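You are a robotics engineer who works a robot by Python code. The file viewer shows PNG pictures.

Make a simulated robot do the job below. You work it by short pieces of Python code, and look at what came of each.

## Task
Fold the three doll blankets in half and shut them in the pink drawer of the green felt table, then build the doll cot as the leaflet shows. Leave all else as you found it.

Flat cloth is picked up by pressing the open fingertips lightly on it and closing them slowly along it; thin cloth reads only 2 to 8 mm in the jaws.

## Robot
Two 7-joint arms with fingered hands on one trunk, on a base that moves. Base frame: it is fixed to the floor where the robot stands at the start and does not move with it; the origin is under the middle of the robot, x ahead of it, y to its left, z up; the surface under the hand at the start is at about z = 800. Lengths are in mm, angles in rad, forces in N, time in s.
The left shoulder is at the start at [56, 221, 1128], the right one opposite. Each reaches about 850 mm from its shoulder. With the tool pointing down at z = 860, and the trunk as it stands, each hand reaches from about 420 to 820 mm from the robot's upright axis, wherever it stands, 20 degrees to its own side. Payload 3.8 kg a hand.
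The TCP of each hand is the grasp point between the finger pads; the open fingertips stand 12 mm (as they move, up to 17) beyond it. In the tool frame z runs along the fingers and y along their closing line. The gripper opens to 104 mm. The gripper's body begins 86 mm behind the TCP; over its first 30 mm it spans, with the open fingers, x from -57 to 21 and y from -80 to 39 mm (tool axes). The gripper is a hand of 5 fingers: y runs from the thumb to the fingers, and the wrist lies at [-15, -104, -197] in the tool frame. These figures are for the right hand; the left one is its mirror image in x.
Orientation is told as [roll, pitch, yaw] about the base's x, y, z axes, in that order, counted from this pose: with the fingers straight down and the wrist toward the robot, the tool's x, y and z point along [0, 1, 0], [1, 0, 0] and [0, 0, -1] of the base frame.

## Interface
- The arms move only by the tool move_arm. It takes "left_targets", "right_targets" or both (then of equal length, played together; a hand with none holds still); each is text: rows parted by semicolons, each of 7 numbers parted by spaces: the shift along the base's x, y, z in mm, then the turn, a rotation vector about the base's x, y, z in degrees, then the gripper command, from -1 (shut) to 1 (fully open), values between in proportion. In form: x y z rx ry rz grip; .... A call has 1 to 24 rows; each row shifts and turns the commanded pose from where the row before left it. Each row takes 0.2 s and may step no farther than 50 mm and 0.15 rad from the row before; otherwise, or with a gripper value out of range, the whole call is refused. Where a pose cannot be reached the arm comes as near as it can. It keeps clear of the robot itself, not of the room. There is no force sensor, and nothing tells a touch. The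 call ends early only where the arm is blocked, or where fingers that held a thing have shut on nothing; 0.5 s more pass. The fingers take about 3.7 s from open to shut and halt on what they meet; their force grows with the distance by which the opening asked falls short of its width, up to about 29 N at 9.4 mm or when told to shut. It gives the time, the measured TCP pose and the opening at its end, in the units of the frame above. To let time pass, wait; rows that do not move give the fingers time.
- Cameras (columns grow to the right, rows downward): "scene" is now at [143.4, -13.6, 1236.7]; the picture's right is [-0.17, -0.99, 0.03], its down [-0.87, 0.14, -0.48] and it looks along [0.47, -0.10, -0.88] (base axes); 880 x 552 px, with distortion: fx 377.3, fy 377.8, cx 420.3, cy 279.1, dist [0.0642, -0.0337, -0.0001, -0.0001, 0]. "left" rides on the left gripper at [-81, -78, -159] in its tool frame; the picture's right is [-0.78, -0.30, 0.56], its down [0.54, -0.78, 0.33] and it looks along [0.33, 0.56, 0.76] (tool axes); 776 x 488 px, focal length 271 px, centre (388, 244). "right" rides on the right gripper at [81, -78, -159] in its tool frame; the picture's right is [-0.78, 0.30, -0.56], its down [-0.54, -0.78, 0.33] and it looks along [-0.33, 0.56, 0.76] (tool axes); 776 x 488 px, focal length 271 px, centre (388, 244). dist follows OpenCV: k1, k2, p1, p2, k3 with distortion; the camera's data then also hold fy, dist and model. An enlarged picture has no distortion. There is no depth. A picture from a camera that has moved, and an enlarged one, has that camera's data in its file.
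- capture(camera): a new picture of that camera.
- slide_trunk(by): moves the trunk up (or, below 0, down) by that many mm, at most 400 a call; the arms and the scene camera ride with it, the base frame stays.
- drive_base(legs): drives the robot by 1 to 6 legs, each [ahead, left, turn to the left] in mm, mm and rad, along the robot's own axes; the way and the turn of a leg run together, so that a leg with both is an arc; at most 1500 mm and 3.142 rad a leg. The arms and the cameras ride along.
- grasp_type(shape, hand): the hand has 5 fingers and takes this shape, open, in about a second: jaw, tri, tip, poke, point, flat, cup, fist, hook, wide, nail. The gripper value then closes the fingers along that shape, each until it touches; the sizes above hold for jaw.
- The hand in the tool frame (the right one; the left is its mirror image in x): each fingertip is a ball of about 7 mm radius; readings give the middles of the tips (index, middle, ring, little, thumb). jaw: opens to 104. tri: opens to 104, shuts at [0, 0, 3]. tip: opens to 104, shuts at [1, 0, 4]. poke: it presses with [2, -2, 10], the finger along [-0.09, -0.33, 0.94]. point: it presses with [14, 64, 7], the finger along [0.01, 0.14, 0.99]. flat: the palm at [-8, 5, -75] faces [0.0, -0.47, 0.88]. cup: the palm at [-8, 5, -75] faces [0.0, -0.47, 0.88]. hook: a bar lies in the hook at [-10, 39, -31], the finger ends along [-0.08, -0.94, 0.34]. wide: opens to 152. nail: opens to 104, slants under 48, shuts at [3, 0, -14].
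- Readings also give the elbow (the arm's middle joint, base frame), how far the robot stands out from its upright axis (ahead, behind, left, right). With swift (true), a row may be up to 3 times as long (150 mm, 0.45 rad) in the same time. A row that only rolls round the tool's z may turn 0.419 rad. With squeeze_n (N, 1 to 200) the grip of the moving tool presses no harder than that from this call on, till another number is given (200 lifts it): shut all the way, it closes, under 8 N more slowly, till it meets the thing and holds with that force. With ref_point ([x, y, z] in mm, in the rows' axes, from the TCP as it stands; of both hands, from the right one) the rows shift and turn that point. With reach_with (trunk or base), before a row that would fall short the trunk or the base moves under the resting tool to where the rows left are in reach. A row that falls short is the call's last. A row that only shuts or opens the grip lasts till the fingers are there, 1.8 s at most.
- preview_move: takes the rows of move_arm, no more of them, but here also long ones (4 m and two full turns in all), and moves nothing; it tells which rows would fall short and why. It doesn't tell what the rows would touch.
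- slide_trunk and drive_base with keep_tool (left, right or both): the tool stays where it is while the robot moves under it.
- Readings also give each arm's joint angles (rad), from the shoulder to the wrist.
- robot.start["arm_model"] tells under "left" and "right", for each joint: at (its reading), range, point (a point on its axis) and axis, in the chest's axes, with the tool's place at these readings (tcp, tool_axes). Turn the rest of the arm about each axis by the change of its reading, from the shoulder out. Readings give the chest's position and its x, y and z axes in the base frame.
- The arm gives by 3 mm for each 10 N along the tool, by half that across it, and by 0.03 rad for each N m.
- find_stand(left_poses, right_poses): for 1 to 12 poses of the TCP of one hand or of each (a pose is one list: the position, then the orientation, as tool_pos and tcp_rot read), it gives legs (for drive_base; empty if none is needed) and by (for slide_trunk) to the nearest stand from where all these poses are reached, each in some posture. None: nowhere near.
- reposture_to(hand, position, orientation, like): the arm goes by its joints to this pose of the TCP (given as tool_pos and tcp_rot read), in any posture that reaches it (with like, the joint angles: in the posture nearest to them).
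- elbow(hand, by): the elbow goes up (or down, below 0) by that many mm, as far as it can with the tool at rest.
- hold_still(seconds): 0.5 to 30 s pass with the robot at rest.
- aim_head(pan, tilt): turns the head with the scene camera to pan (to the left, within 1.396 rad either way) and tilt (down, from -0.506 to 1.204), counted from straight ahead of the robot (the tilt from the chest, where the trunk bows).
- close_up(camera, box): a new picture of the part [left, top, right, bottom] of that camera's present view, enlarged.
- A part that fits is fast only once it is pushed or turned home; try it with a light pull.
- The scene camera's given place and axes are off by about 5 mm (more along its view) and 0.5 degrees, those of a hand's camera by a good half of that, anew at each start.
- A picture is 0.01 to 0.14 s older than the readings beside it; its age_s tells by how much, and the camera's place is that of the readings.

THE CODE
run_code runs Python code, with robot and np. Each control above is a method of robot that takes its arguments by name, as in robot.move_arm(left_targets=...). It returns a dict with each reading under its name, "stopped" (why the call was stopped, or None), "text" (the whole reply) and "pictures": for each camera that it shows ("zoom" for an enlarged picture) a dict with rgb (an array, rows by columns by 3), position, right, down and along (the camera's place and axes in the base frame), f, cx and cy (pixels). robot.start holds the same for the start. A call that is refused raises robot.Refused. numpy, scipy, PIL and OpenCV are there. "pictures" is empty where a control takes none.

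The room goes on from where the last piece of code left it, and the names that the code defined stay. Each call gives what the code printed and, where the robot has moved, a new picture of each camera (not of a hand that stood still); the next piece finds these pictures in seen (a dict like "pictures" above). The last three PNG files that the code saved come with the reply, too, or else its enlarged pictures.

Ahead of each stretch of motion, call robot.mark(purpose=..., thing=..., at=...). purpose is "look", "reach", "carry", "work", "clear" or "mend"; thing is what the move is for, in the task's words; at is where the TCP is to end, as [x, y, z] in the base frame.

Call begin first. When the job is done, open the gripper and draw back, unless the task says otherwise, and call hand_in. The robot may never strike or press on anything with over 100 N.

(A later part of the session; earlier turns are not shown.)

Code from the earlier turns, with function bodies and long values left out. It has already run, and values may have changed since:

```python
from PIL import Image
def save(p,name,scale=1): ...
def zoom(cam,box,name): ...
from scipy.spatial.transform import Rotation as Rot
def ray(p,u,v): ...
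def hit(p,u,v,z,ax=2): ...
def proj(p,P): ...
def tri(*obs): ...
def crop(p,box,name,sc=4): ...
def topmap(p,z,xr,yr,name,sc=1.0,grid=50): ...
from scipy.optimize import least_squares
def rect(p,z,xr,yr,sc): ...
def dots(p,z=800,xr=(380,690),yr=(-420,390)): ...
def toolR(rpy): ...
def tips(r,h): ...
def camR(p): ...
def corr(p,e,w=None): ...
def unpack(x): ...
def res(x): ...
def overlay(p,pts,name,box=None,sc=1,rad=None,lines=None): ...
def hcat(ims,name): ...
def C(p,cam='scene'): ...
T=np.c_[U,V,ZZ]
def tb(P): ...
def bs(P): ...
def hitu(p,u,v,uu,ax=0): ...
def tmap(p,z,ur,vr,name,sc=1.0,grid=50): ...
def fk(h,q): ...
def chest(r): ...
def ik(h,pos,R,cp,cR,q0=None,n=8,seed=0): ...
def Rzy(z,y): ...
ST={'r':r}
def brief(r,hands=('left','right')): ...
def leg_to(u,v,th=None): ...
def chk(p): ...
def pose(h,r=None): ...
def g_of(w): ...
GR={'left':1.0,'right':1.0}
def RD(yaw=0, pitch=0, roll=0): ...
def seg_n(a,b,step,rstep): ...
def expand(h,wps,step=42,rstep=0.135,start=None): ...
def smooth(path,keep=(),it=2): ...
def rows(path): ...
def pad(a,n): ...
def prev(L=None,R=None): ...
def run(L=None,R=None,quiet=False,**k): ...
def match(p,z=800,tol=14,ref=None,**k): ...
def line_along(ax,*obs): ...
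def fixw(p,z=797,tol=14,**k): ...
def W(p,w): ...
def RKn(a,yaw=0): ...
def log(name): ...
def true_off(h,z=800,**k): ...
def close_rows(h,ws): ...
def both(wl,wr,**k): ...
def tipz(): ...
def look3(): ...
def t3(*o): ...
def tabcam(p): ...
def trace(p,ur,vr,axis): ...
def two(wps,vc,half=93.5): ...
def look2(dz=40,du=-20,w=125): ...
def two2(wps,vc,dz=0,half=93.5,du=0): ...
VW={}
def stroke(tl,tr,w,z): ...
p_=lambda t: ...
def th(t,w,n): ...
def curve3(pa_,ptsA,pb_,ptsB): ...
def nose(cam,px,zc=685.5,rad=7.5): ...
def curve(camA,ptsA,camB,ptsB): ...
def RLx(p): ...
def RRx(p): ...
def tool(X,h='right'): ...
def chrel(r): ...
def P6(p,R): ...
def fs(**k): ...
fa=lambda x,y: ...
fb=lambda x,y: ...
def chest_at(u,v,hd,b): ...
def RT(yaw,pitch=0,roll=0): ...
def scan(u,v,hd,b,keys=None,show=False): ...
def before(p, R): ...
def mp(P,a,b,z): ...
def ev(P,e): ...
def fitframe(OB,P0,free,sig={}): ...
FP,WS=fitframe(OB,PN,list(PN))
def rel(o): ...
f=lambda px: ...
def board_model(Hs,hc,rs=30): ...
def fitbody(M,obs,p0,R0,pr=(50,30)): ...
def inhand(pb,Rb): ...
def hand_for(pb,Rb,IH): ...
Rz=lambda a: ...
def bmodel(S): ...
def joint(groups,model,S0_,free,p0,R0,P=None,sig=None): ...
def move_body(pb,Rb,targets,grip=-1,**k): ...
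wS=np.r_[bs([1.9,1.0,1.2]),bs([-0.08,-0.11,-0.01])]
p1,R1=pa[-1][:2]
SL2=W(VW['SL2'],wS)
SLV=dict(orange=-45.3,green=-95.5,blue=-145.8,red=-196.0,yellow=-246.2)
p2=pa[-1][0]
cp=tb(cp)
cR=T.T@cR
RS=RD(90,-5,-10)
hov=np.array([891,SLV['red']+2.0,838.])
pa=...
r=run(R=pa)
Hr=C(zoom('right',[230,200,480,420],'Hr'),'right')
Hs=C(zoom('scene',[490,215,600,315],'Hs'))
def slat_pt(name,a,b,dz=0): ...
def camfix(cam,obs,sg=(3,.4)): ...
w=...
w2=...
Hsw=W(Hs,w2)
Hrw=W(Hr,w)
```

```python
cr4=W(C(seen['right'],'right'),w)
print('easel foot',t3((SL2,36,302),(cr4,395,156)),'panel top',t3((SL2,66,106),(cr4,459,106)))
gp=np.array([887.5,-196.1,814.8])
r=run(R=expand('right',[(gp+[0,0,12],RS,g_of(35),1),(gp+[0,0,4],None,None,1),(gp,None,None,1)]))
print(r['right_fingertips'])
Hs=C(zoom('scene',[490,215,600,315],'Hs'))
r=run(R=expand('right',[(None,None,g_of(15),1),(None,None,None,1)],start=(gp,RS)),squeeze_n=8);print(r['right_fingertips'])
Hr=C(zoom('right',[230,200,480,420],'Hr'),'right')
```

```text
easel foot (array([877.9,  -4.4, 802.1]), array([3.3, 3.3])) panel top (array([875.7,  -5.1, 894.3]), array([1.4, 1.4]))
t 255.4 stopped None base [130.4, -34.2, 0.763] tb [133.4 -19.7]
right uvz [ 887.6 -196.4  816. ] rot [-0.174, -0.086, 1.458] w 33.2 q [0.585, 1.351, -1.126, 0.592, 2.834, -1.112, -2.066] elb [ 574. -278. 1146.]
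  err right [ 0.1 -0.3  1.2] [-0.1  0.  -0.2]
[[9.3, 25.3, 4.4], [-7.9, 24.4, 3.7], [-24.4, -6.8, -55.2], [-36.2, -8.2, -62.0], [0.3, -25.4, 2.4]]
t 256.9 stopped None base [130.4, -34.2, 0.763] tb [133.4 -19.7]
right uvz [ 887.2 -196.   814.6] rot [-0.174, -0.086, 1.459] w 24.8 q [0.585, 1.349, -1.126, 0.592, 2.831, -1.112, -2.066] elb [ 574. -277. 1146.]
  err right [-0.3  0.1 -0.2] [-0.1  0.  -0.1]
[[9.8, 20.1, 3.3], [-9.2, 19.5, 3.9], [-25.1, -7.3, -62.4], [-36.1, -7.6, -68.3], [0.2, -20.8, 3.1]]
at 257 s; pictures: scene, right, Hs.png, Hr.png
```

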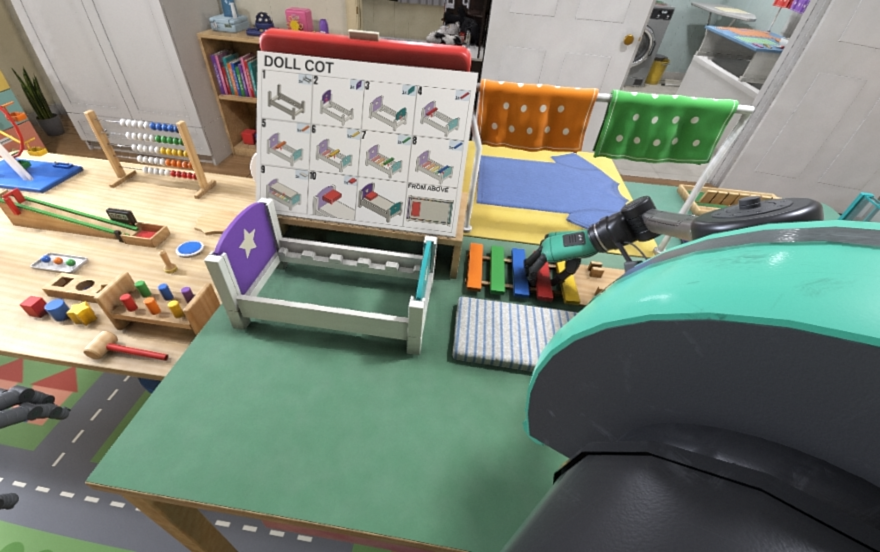

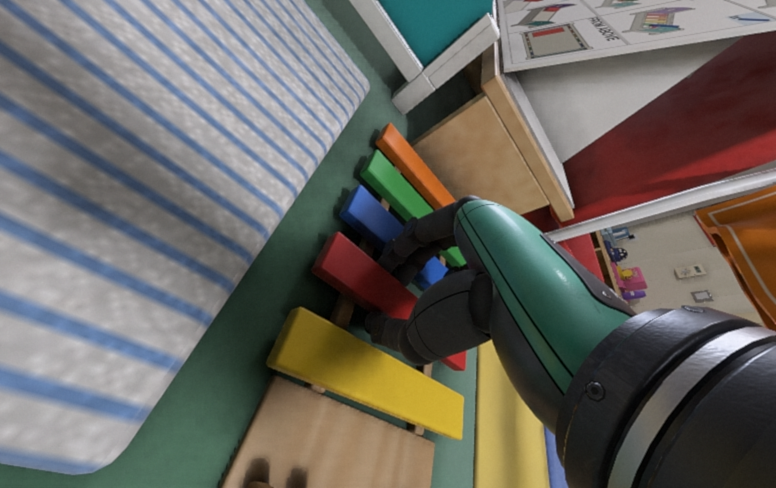

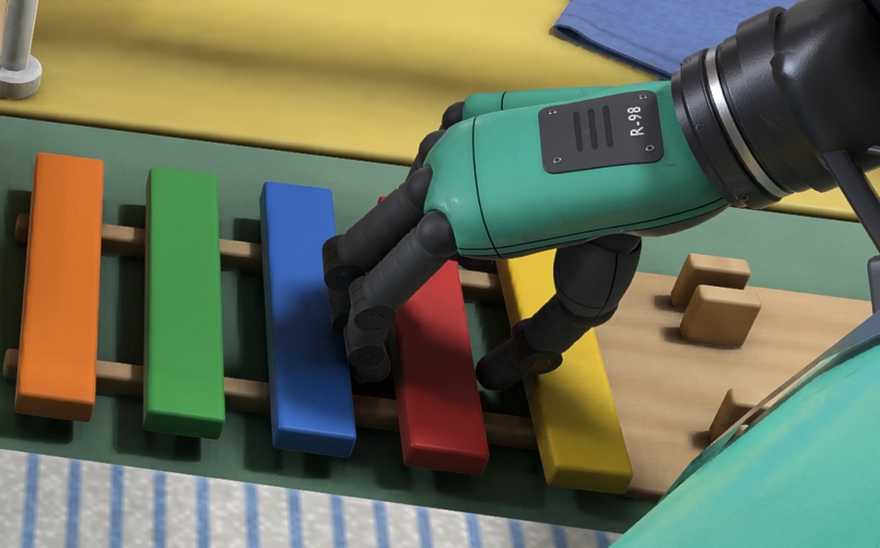

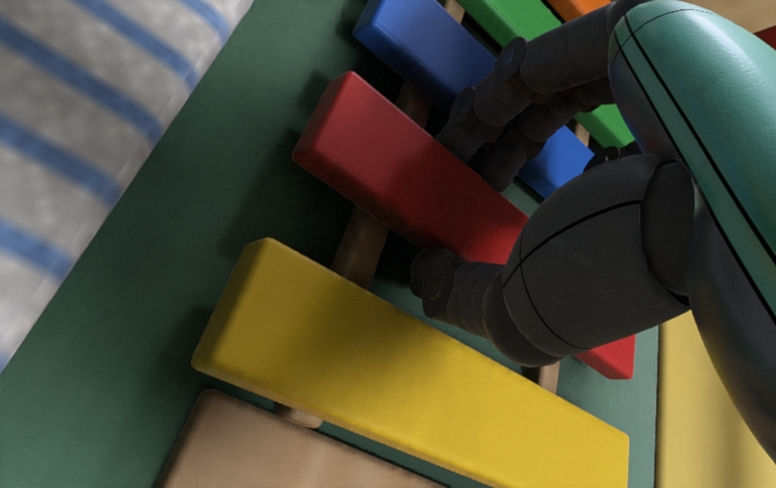

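```python
print(FP)
print(gp, RS, GR)
print(pose('right'))
```

```text
{'uc': np.float64(753.4529685004435), 'vc': np.float64(221.21078822837688), 'yaw': np.float64(-0.03961615152020019), 'z0': np.float64(799.3710367867207), 'Lh': np.float64(164.9311276134674), 'pw': np.float64(11.433111563713327), 'Do': np.float64(98.80629891487126), 'Db': np.float64(83.78210382049367), 'Dc': np.float64(76.00040030334809), 'zs': np.float64(49.18290504519506), 'zt': np.float64(164.63372975934487), 'zf': np.float64(124.5963323961695), 'zr': np.float64(76.91829854990675), 'zrb': np.float64(29.05999898270679), 'Dro': np.float64(91.15185373240834), 'ct': np.float64(3.352528786548179)}
[ 887.5 -196.1  814.8] [[-0.985  0.     0.174]
 [ 0.015  0.996  0.086]
 [-0.173  0.087 -0.981]] {'left': 0.538, 'right': -0.712}
(array([ 887.241, -195.989,  814.6  ]), array([[-0.985,  0.002,  0.173],
       [ 0.017,  0.996,  0.084],
       [-0.172,  0.086, -0.981]]))
at 257 s; pictures: none, as the robot has not moved
```

```python
a=robot.capture(camera='scene')['pictures']['scene']; b=robot.capture(camera='right')['pictures']['right']
save(a,'s.png'); save(b,'r.png')
print(ST['r']['text'])
```

```text
time: 256.9
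left_tool_pos: [411.8, 409.9, 900.1]
left_tcp_rot: [-0.003, -0.431, -0.197]
left_gripper_width: 81.9
left_shape: jaw
left_fingertips: [[-6.0, 46.7, 4.5], [9.9, 47.6, 4.0], [27.2, 46.6, 0.7], [42.0, 48.0, -16.1], [0.4, -47.5, 3.2]]
left_joint angles: [1.422, 1.087, -1.834, 1.785, 2.512, -0.197, -1.243]
left_elbow: [-55.9, 429.0, 1176.1]
right_tool_pos: [860.5, -291.8, 814.6]
right_tcp_rot: [-0.174, -0.086, 1.459]
right_gripper_width: 24.8
right_shape: tri
right_fingertips: [[9.8, 20.1, 3.3], [-9.2, 19.5, 3.9], [-25.1, -7.3, -62.4], [-36.1, -7.6, -68.3], [0.2, -20.8, 3.1]]
right_joint angles: [0.585, 1.349, -1.126, 0.592, 2.831, -1.112, -2.066]
right_elbow: [540.1, -338.0, 1145.9]
right joints allow a turn about the tool's z of: [0.0, 0.0]
trunk travel left (down, up): [-292.0, 164.0]
robot x, y, heading: [130.4, -34.2, 0.763]
stands out: [580.0, 360.0, 540.0, 800.0]
chest position: [125.6, -42.9, 1220.7]
chest axes: [[0.7208, 0.6894, -0.0725], [-0.6912, 0.7227, 0.0001], [0.0525, 0.05, 0.9974]]
head pan, tilt: [-0.73, 0.681]
at 257 s; pictures: s.png, r.png
```

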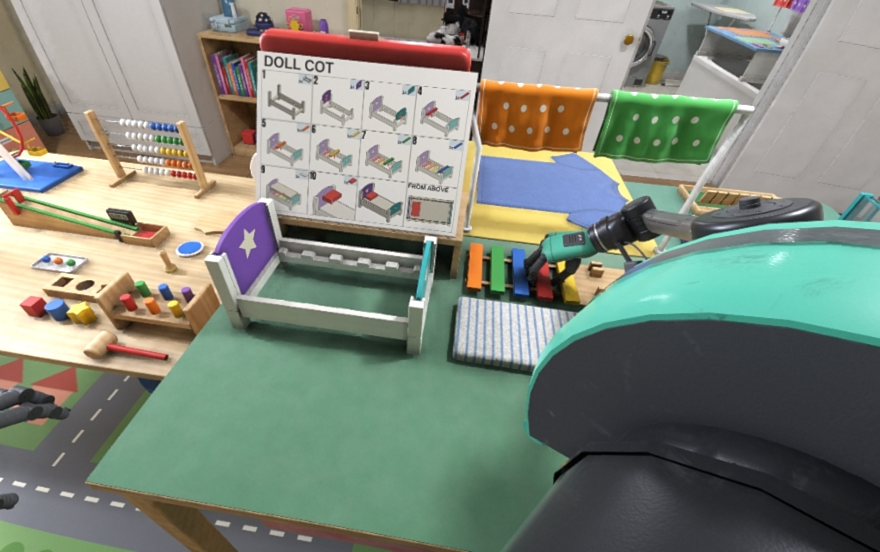

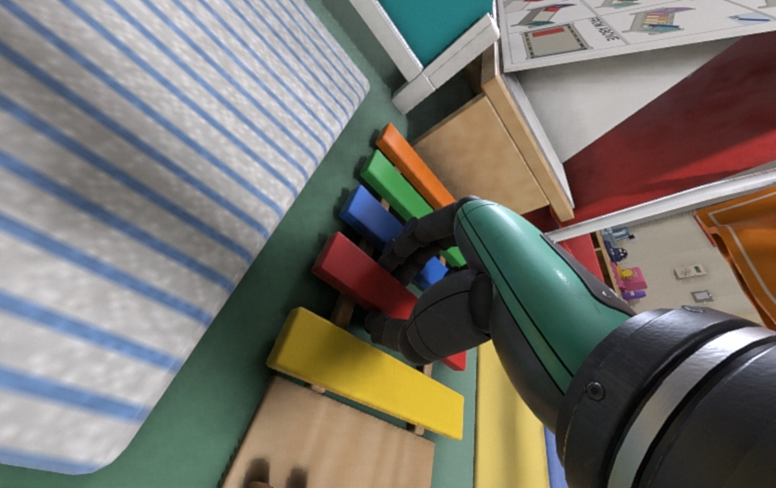

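```python
zoom('scene',[250,45,485,235],'leaf2');
```

```text
at 257 s; pictures: leaf2.png
```

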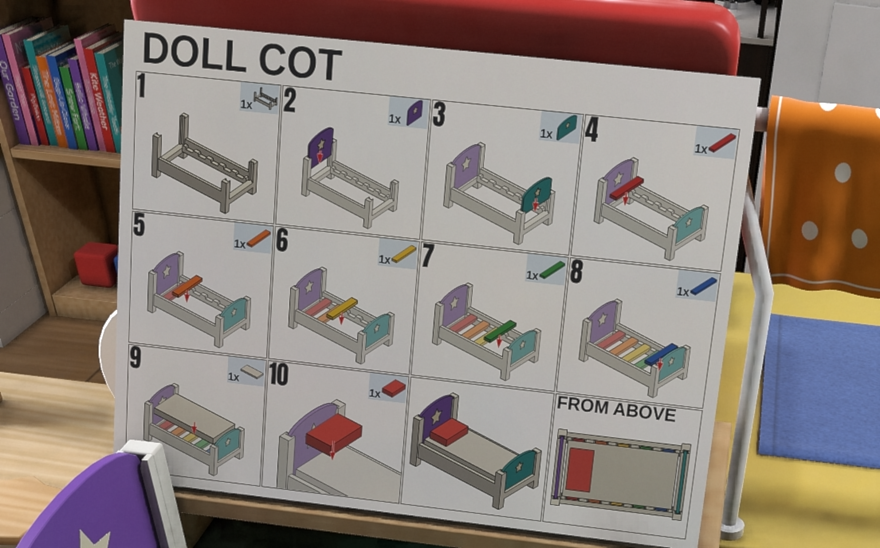

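```python
RP=RD(90,-25,-10)
pbS=np.array([915,-196,812.5]); 
g=GR['right']
wps=[((887.5,-196,826),RS,g,1),((886,-196,850),RS,g,1),((800,-160,935),RD(90,-7,-10),g),((735,-70,985),RD(90,-10,-10),g),((727,90,990),RD(90,-16,-10),g),((727,250,960),RD(90,-23,-10),g),((727,325,905),RP,g)]
path=expand('right',wps,start=(gp,RS))
path=smooth(path,keep=(1,2))
for p in path: print(p[0].round())
q=prev(R=path)
```

```text
[ 888. -196.  815.]
[ 888. -196.  826.]
[ 886. -196.  850.]
[ 864. -187.  871.]
[ 843. -178.  892.]
[ 821. -168.  913.]
[ 800. -152.  933.]
[ 778. -129.  951.]
[758. -99. 967.]
[742. -66. 979.]
[734. -29. 985.]
[731.  10. 988.]
[729.  50. 988.]
[728.  90. 987.]
[727. 130. 982.]
[727. 170. 975.]
[727. 209. 967.]
[727. 244. 956.]
[727. 274. 941.]
[727. 300. 923.]
[727. 325. 905.]
every row is in reach
right fingertips at the last pose, as now bent (base frame): [[752.0, 266.0, 908.0], [769.0, 262.0, 911.0], [768.0, 209.0, 961.0], [777.0, 204.0, 968.0], [756.0, 227.0, 893.0]]
at 257 s; pictures: scene
```

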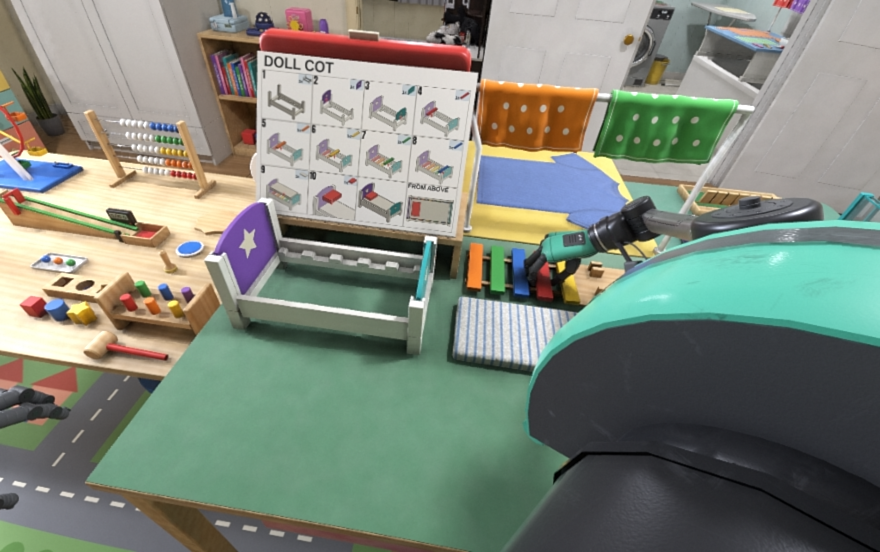

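```python
robot.mark(purpose='carry',thing='red slat',at=list(bs([727,338,864])))
r=run(R=path[:6],squeeze_n=8)
```

```text
t 260.2 stopped None base [130.4, -34.2, 0.763] tb [133.4 -19.7]
right uvz [ 821.7 -167.5  913.6] rot [-0.178, -0.105, 1.459] w 25.9 q [-0.497, 0.965, 0.867, 1.393, 1.737, -1.321, -1.419] elb [ 477. -352. 1084.]
  err right [0.2 0.2 0.1] [-0.5 -0.2 -0.2]
at 260 s; pictures: scene, right
```

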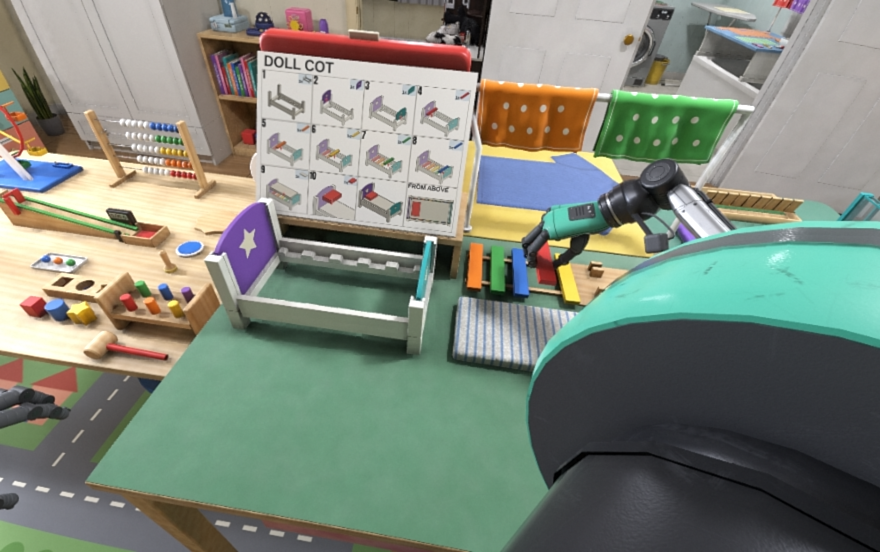

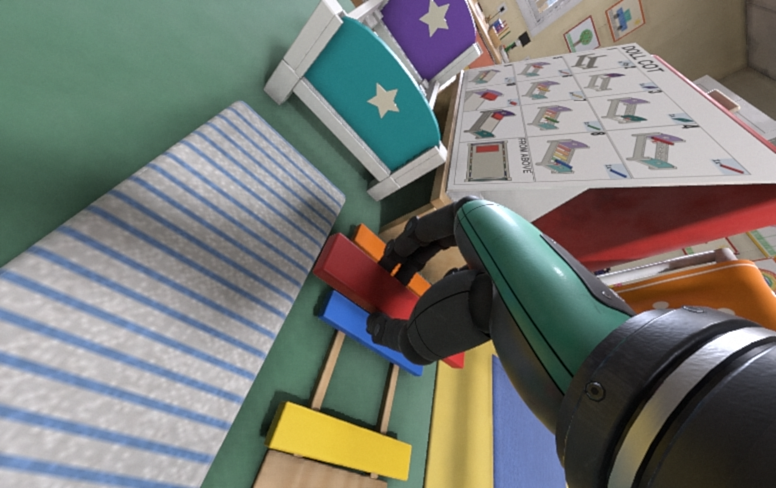

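```python
VW['L1']=seen['right']; VW['L1s']=seen['scene']; VW['L1pose']=pose('right')
VW['L1z']=zoom('right',[240,200,490,488],'L1z')
VW['L1zs']=zoom('scene',[440,220,620,320],'L1zs')
r=run(R=path[5:])
```

```text
t 263.8 stopped None base [130.4, -34.1, 0.763] tb [133.3 -19.6]
right uvz [726.2 325.7 905. ] rot [-0.176, -0.431, 1.466] w 25.9 q [0.618, 0.681, -0.492, 1.408, 1.232, -0.635, -0.661] elb [ 550. -141. 1031.]
  err right [-0.8  0.7  0. ] [-0.3 -0.1  0.2]
at 264 s; pictures: scene, right, L1z.png, L1zs.png
```

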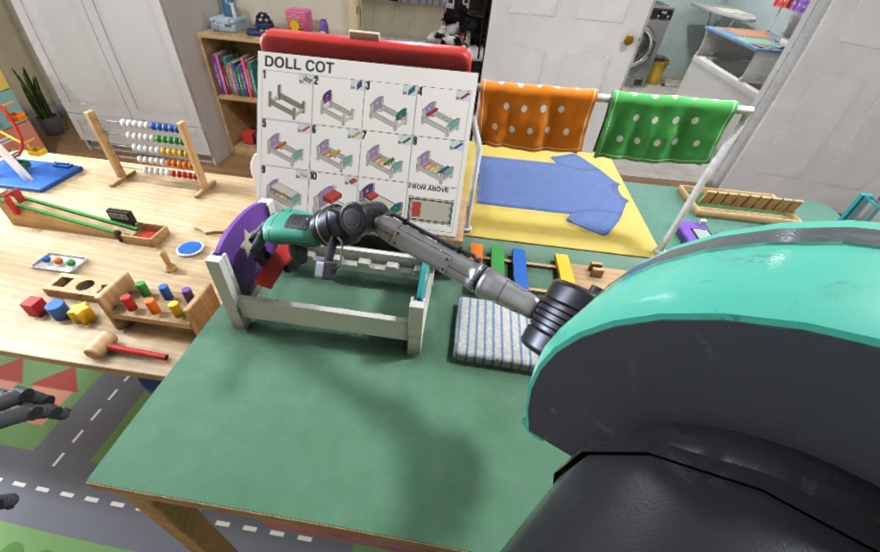

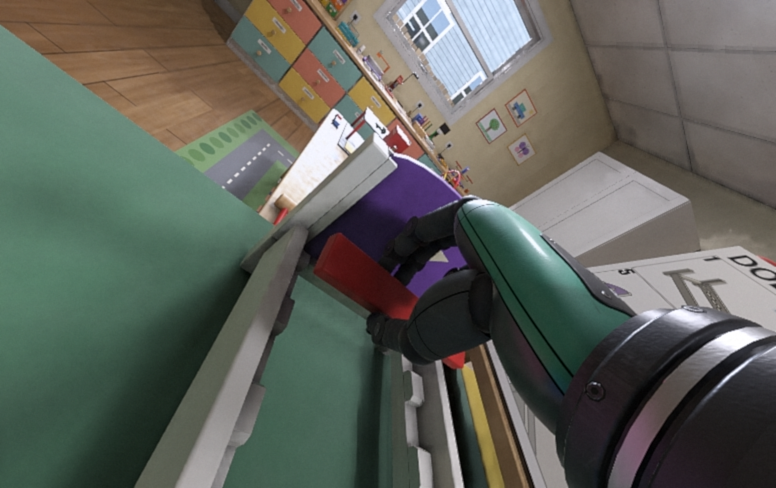

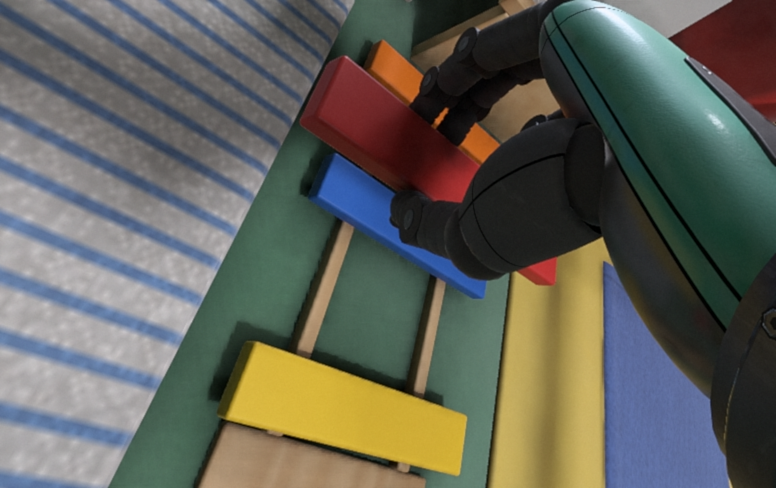

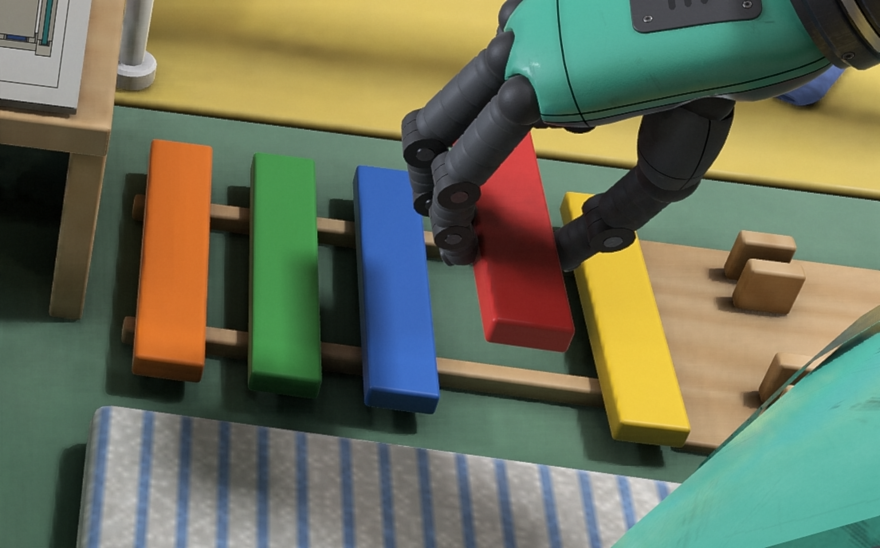

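```python
zs=zoom('scene',[200,195,350,335],'h_s')
zr=zoom('right',[230,120,500,400],'h_r')
pbR,RbR=None,None
# predicted slat pose from the pick
IH0=(RS.T@(pbS-(gp+[5,1,1])),RS.T@np.eye(3))
ph,Rh=pose('right'); pb=ph+Rh@IH0[0]; Rb=Rh@IH0[1]
print(pb,Rot.from_matrix(Rb).as_euler('xyz',degrees=True))
def slat_lines(pb,Rb,L=80,Wd=15,H=5.25):
    c=lambda a,b,z:bs(pb+Rb@[a*L,b*Wd,z*H])
    o=[[c(-1,-1,z),c(1,-1,z),c(1,1,z),c(-1,1,z),c(-1,-1,z)] for z in(-1,1)]
    return o+[[c(a,b,-1),c(a,b,1)] for a in(-1,1) for b in(-1,1)]
def frame_lines():
    o=[]
    for s in(-1,1):
        o.append([ev(FP,f'{s}*Db,Lh-pw,zr'),ev(FP,f'{s}*Db,-Lh+pw,zr')])
        o.append([ev(FP,f'{s}*Dro,Lh-pw,zr'),ev(FP,f'{s}*Dro,-Lh+pw,zr')])
        u=753.5+s*68
        L=[]
        for vc in(341.2,281.2,221.2,161.2,101.2):
            L+=[bs([u,vc+19.75,857.5]),bs([u,vc+16.75,854.5]),bs([u,vc+16.75,847.7]),bs([u,vc-16.75,847.7]),bs([u,vc-16.75,854.5]),bs([u,vc-19.75,857.5])]
        o.append(L)
        for sv,zt in((1,'zt'),(-1,'zf')):
            q=[ev(FP,f'{s}*{a},{sv}*Lh+{b},{zt}') for a,b in(('Do','pw'),('Do','-pw'),('Dc','-pw'),('Dc','pw'),('Do','pw'))]
            o.append(q)
            o.append([ev(FP,f'{s}*Do,{sv}*Lh-pw,{zt}'),ev(FP,f'{s}*Do,{sv}*Lh-pw,0')])
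    return o
overlay(W(C(zs),wS),[],'o1.png',lines=slat_lines(pb,Rb)+frame_lines(),sc=1.5)
overlay(C(zr,'right'),[],'o2.png',lines=slat_lines(pb,Rb)+frame_lines(),sc=2);
```

```text
[748.748 326.097 901.62 ] [19.695 -0.076  0.236]
at 264 s; pictures: h_r.png, o1.png, o2.png
```

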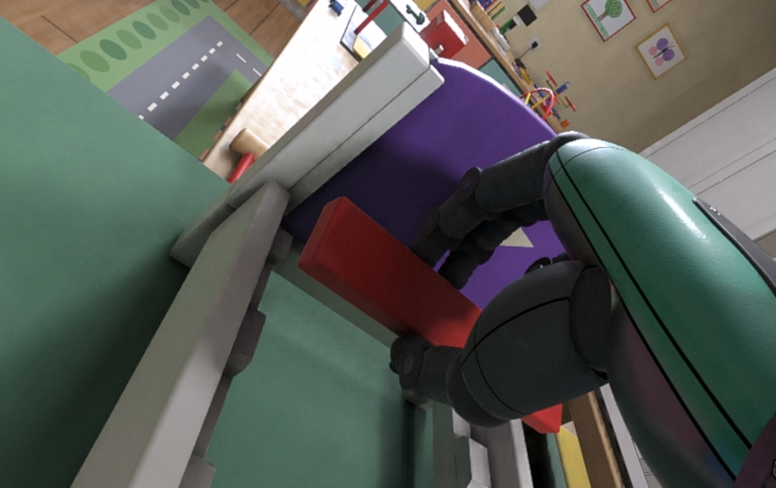

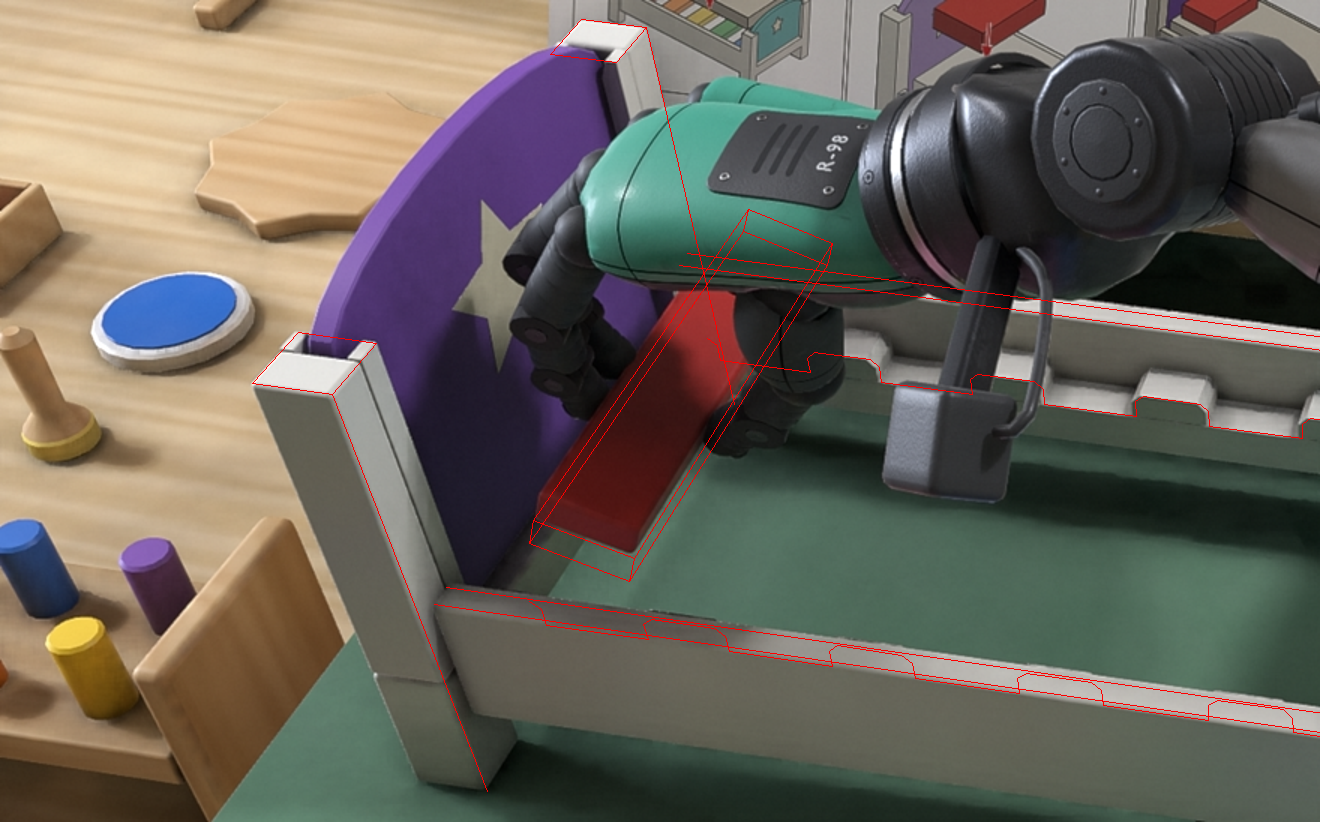

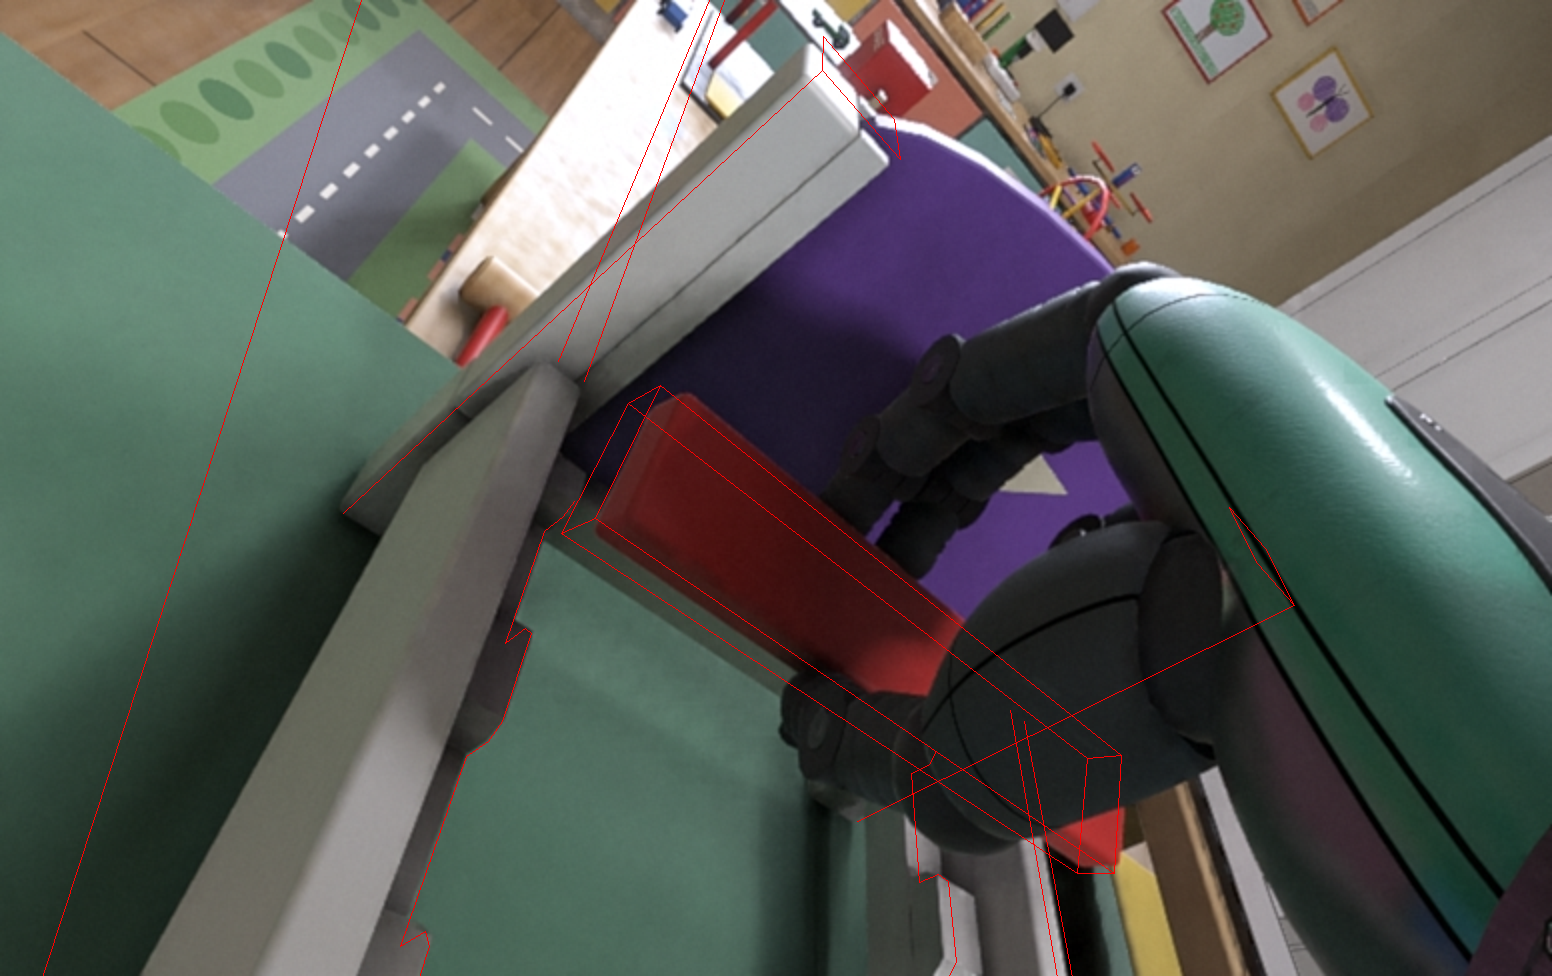

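```python
zs2=zoom('scene',[225,245,305,305],'h_s2')
zr2=zoom('right',[265,205,385,300],'h_r2')
def bright(p,name,g=0.6,sc=1,box=None):
    a=(255*(p['rgb']/255.)**g).astype(np.uint8); im=Image.fromarray(a)
    if box: im=im.crop(box)
    if sc!=1: im=im.resize((int(im.width*sc),int(im.height*sc)),Image.BICUBIC)
    im.save(name)
zr3=zoom('right',[395,325,495,420],'h_r3')
bright(zs2,'h_s2.png');bright(zr2,'h_r2.png');bright(zr3,'h_r3.png')
```

```text
at 264 s; pictures: h_s2.png, h_r2.png, h_r3.png
```

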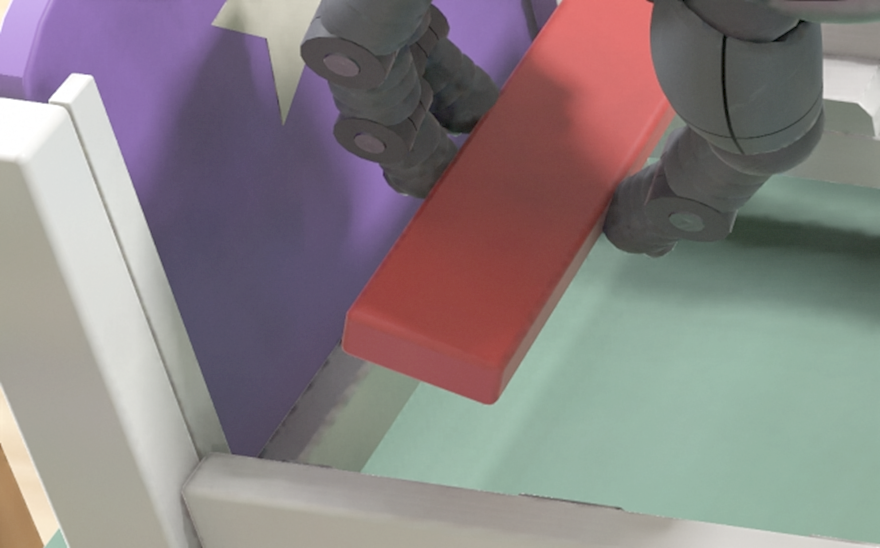

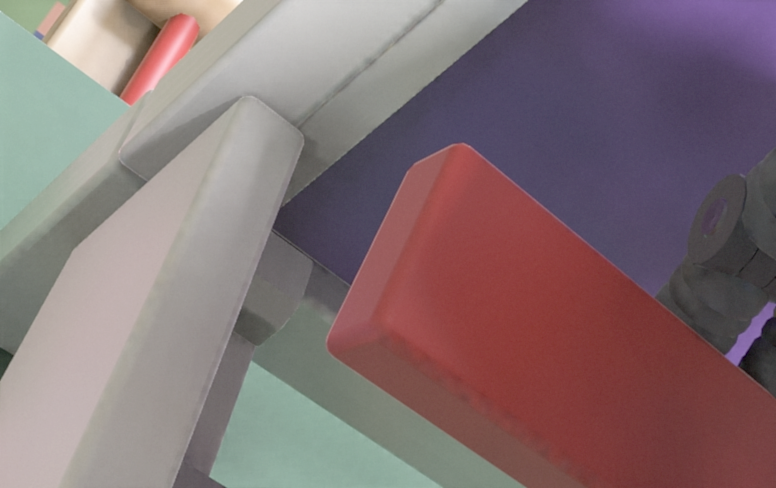

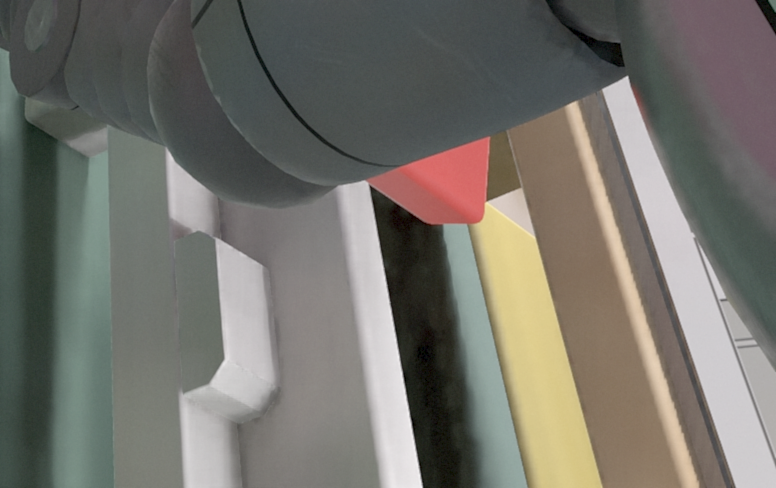

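```python
def slatM(S):
    return {f'{a}{b}{z}':np.array([sa*S['L'],sb*S['W'],sz*S['H']]) for a,sa in(('n',-1),('f',1)) for b,sb in(('l',1),('r',-1)) for z,sz in(('t',1),('b',-1))}
SS=dict(L=80.,W=15.,H=5.25)
gS=[(W(C(zs2),wS),[('-Db,Lh-pw,zr',211,452),('-Dro,Lh-pw,zr',182,490),('-Dc,Lh-pw,zt',93,74),('-Do,Lh-pw,zt',22,160)],[('nlt',346,310),('nlb',341,349),('nrt',503,369),('nrb',496,407)]),
    (W(C(zs),wS),[('Do,Lh-pw,zt',646/1.5,28/1.5),('Do,Lh+pw,zt',582/1.5,20/1.5),('-Do,Lh+pw,zt',253/1.5,384/1.5)],[])]
gR=[(C(zr2,'right'),[('-Dro,Lh-pw,zr',246,94),('-Db,Lh-pw,zr',305,136)],[('nlt',461,141),('nlb',411,165),('nrb',324,349),('nrt',378,324)]),
    (C(zr3,'right'),[('68,90+13.25,48.3',174,238),('68,90-13.25,48.3',180,393)],[('frt',484,223),('frb',430,223)]),
    (C(zr,'right'),[('-Do,Lh+pw,zt',404,21),('-Dc,Lh-pw,zt',444.5,80),('-Do,Lh-pw,0',170.5,256)],[])]
pbR,RbR,ws,S=joint([gS,gR],slatM,SS,['L','W','H'],pb,Rb,sig=[0.3,1])
overlay(W(C(zr3,'right'),ws[1]),[],'o1.png',lines=slat_lines(pbR,RbR,S['L'],S['W'],S['H'])+frame_lines())
overlay(W(C(zr,'right'),ws[1]),[],'o2.png',lines=slat_lines(pbR,RbR,S['L'],S['W'],S['H'])+frame_lines(),sc=1.6)
overlay(W(W(C(zs2),wS),ws[0]),[],'o3.png',lines=slat_lines(pbR,RbR,S['L'],S['W'],S['H'])+frame_lines());
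```

```text
fr [9.8 6.5 2.6 4.7] body [2.5 2.  1.1 0.8]
  fr [0.4 0.7 0.7] body []
  fr [13.3 12.5] body [4.  1.8 0.6 2.8]
  fr [2.8 2.4] body [1.  1.3]
  fr [0.6 2.8 1. ] body []
  cam [ 0.1 -0.2 -0.1] [0.03 0.01 0.  ]
  cam [ 1.5 -2.   4.3] [-0.23  0.23  0.12]
pose [753.2 326.1 906.1] [18.43  0.76  0.61] {'L': 79.0, 'W': 14.8, 'H': 5.4}
at 264 s; pictures: o1.png, o2.png, o3.png
```

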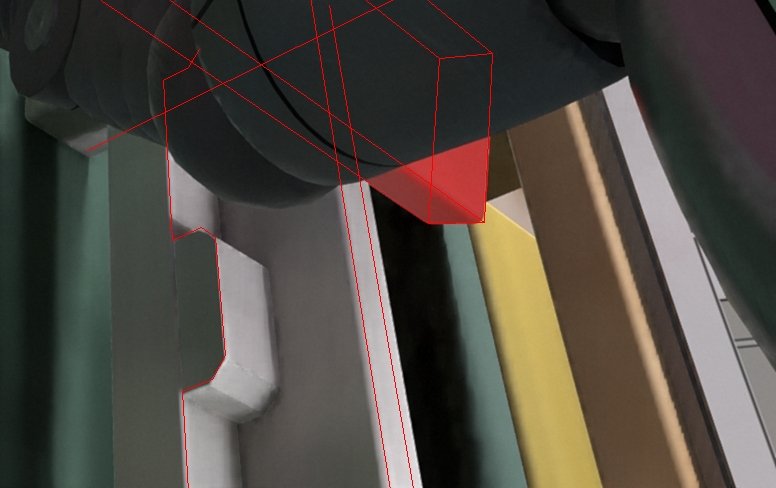

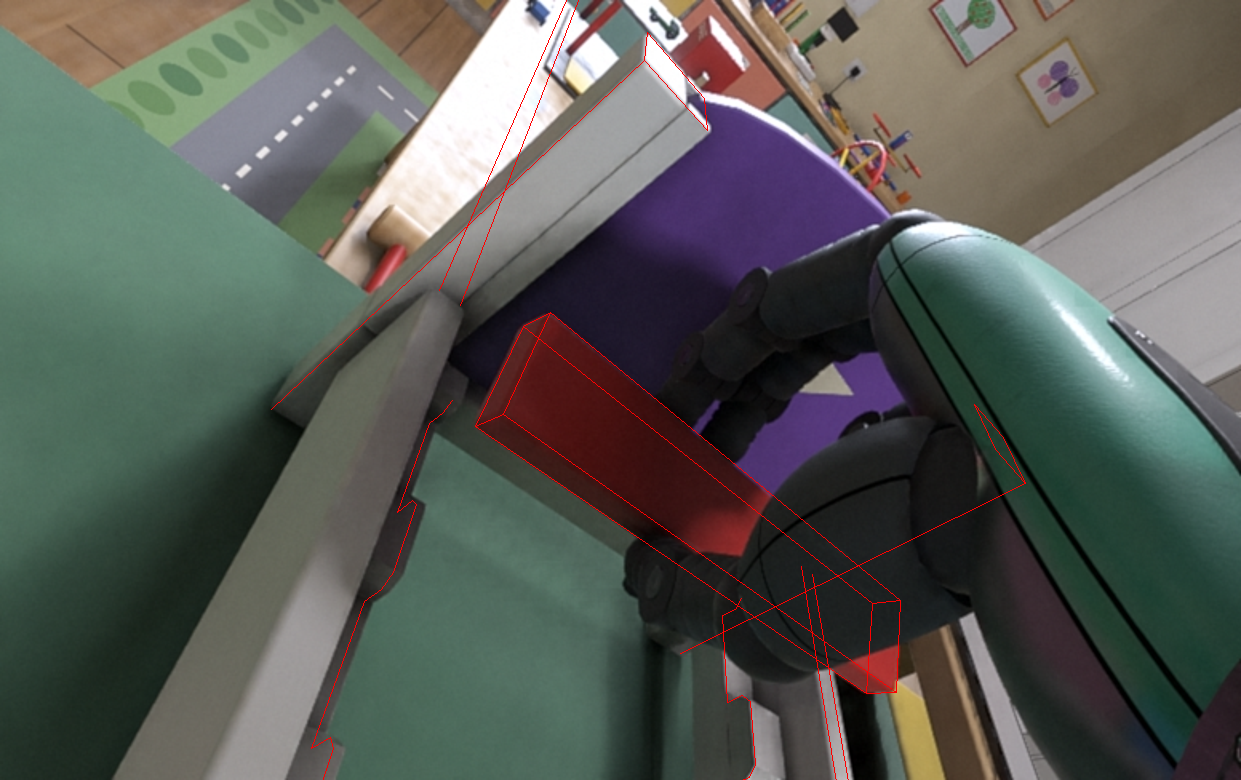

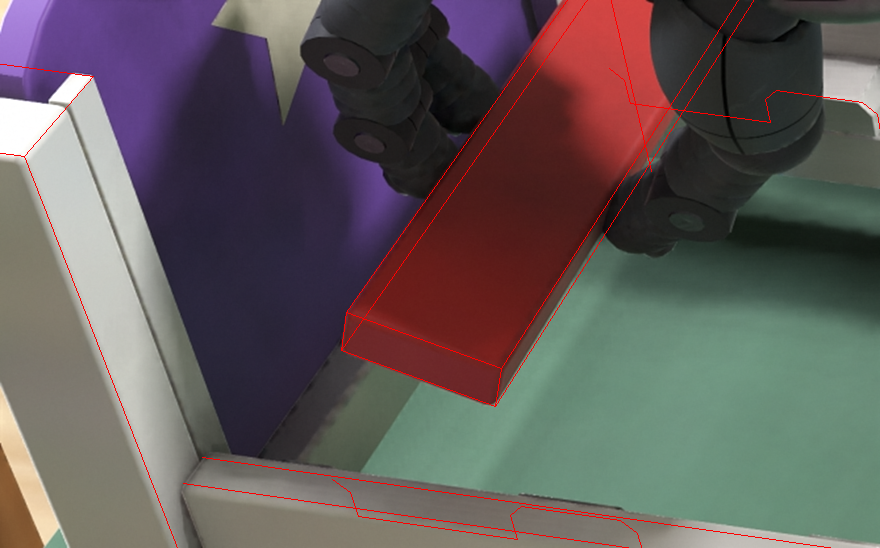

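```python
Rt=Rot.from_euler('x',18.4,degrees=True).as_matrix()
path=move_body(pbR,RbR,[((753.5,335,892),Rt,1),((753.5,339,878),Rt,1),((753.5,339,868),Rt,1),((753.5,339,862),Rt,1),((753.5,339,859),Rt,1)],grip=GR['right'])
IHr=inhand(pbR,RbR)
for p in path: print(p[0].round(1))
r=run(R=path); cmd=path[-1]
zs=zoom('scene',[215,245,335,335],'h_s')
zr=zoom('right',[250,170,500,400],'h_r')
bright(zs,'h_s.png');bright(zr,'h_r.png')
```

```text
[726.2 325.7 905. ]
[726.6 334.9 890.5]
[726.6 338.9 876.5]
[726.6 338.9 866.5]
[726.6 338.9 860.5]
[726.6 338.9 857.5]
t 265.6 stopped None base [130.4, -34.2, 0.763] tb [133.4 -19.7]
right uvz [726.9 339.1 857.9] rot [-0.192, -0.438, 1.457] w 26.2 q [0.614, 0.592, -0.518, 1.267, 1.264, -0.543, -0.796] elb [ 538. -122. 1017.]
  err right [0.3 0.2 0.4] [ 0.4 -0.1 -0.3]
at 266 s; pictures: scene, right, h_s.png, h_r.png
```

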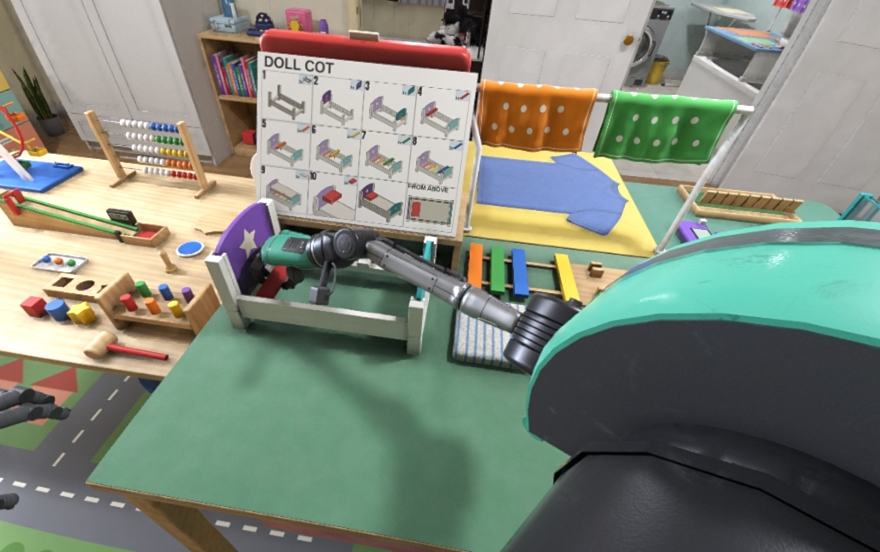

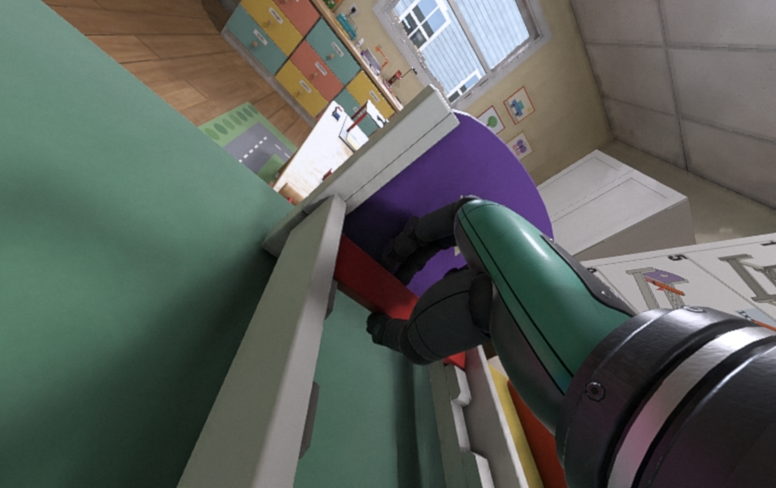

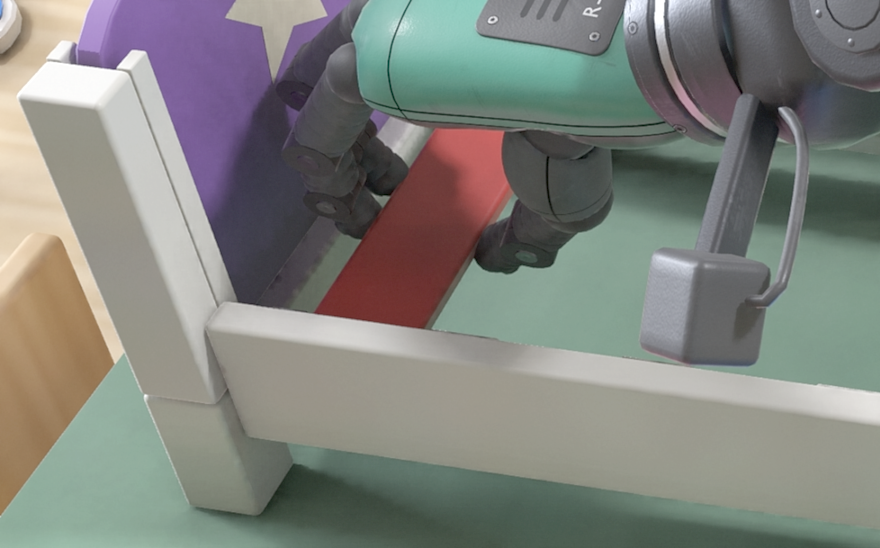

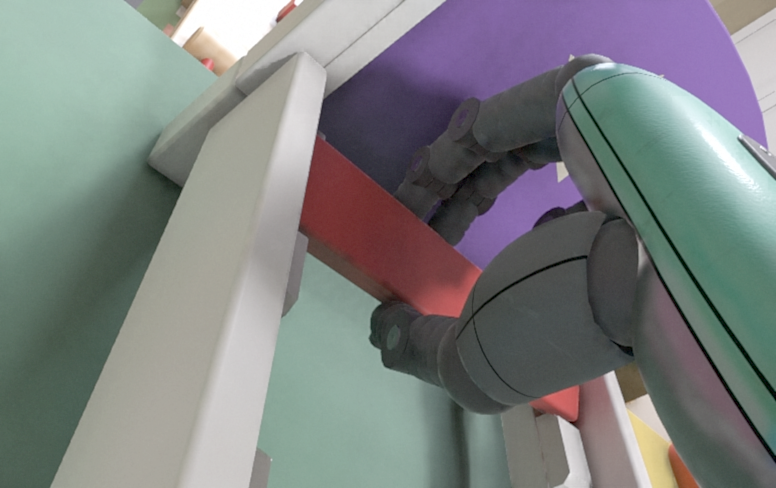

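```python
robot.mark(purpose='clear',thing='red slat',at=list(bs([727,315,900])))
path=expand('right',[(None,None,g_of(35),1)],start=cmd[:2])
r=run(R=path)
zs=zoom('scene',[215,245,335,335],'h_s')
zr=zoom('right',[250,170,500,400],'h_r')
bright(zs,'h_s.png');bright(zr,'h_r.png')
```

```text
t 267.1 stopped None base [130.4, -34.2, 0.763] tb [133.4 -19.7]
right uvz [727.  339.2 857. ] rot [-0.192, -0.438, 1.457] w 33.9 q [0.614, 0.592, -0.518, 1.265, 1.265, -0.541, -0.798] elb [ 536. -121. 1017.]
  err right [ 0.4  0.3 -0.5] [ 0.4 -0.1 -0.3]
at 267 s; pictures: scene, right, h_s.png, h_r.png
```

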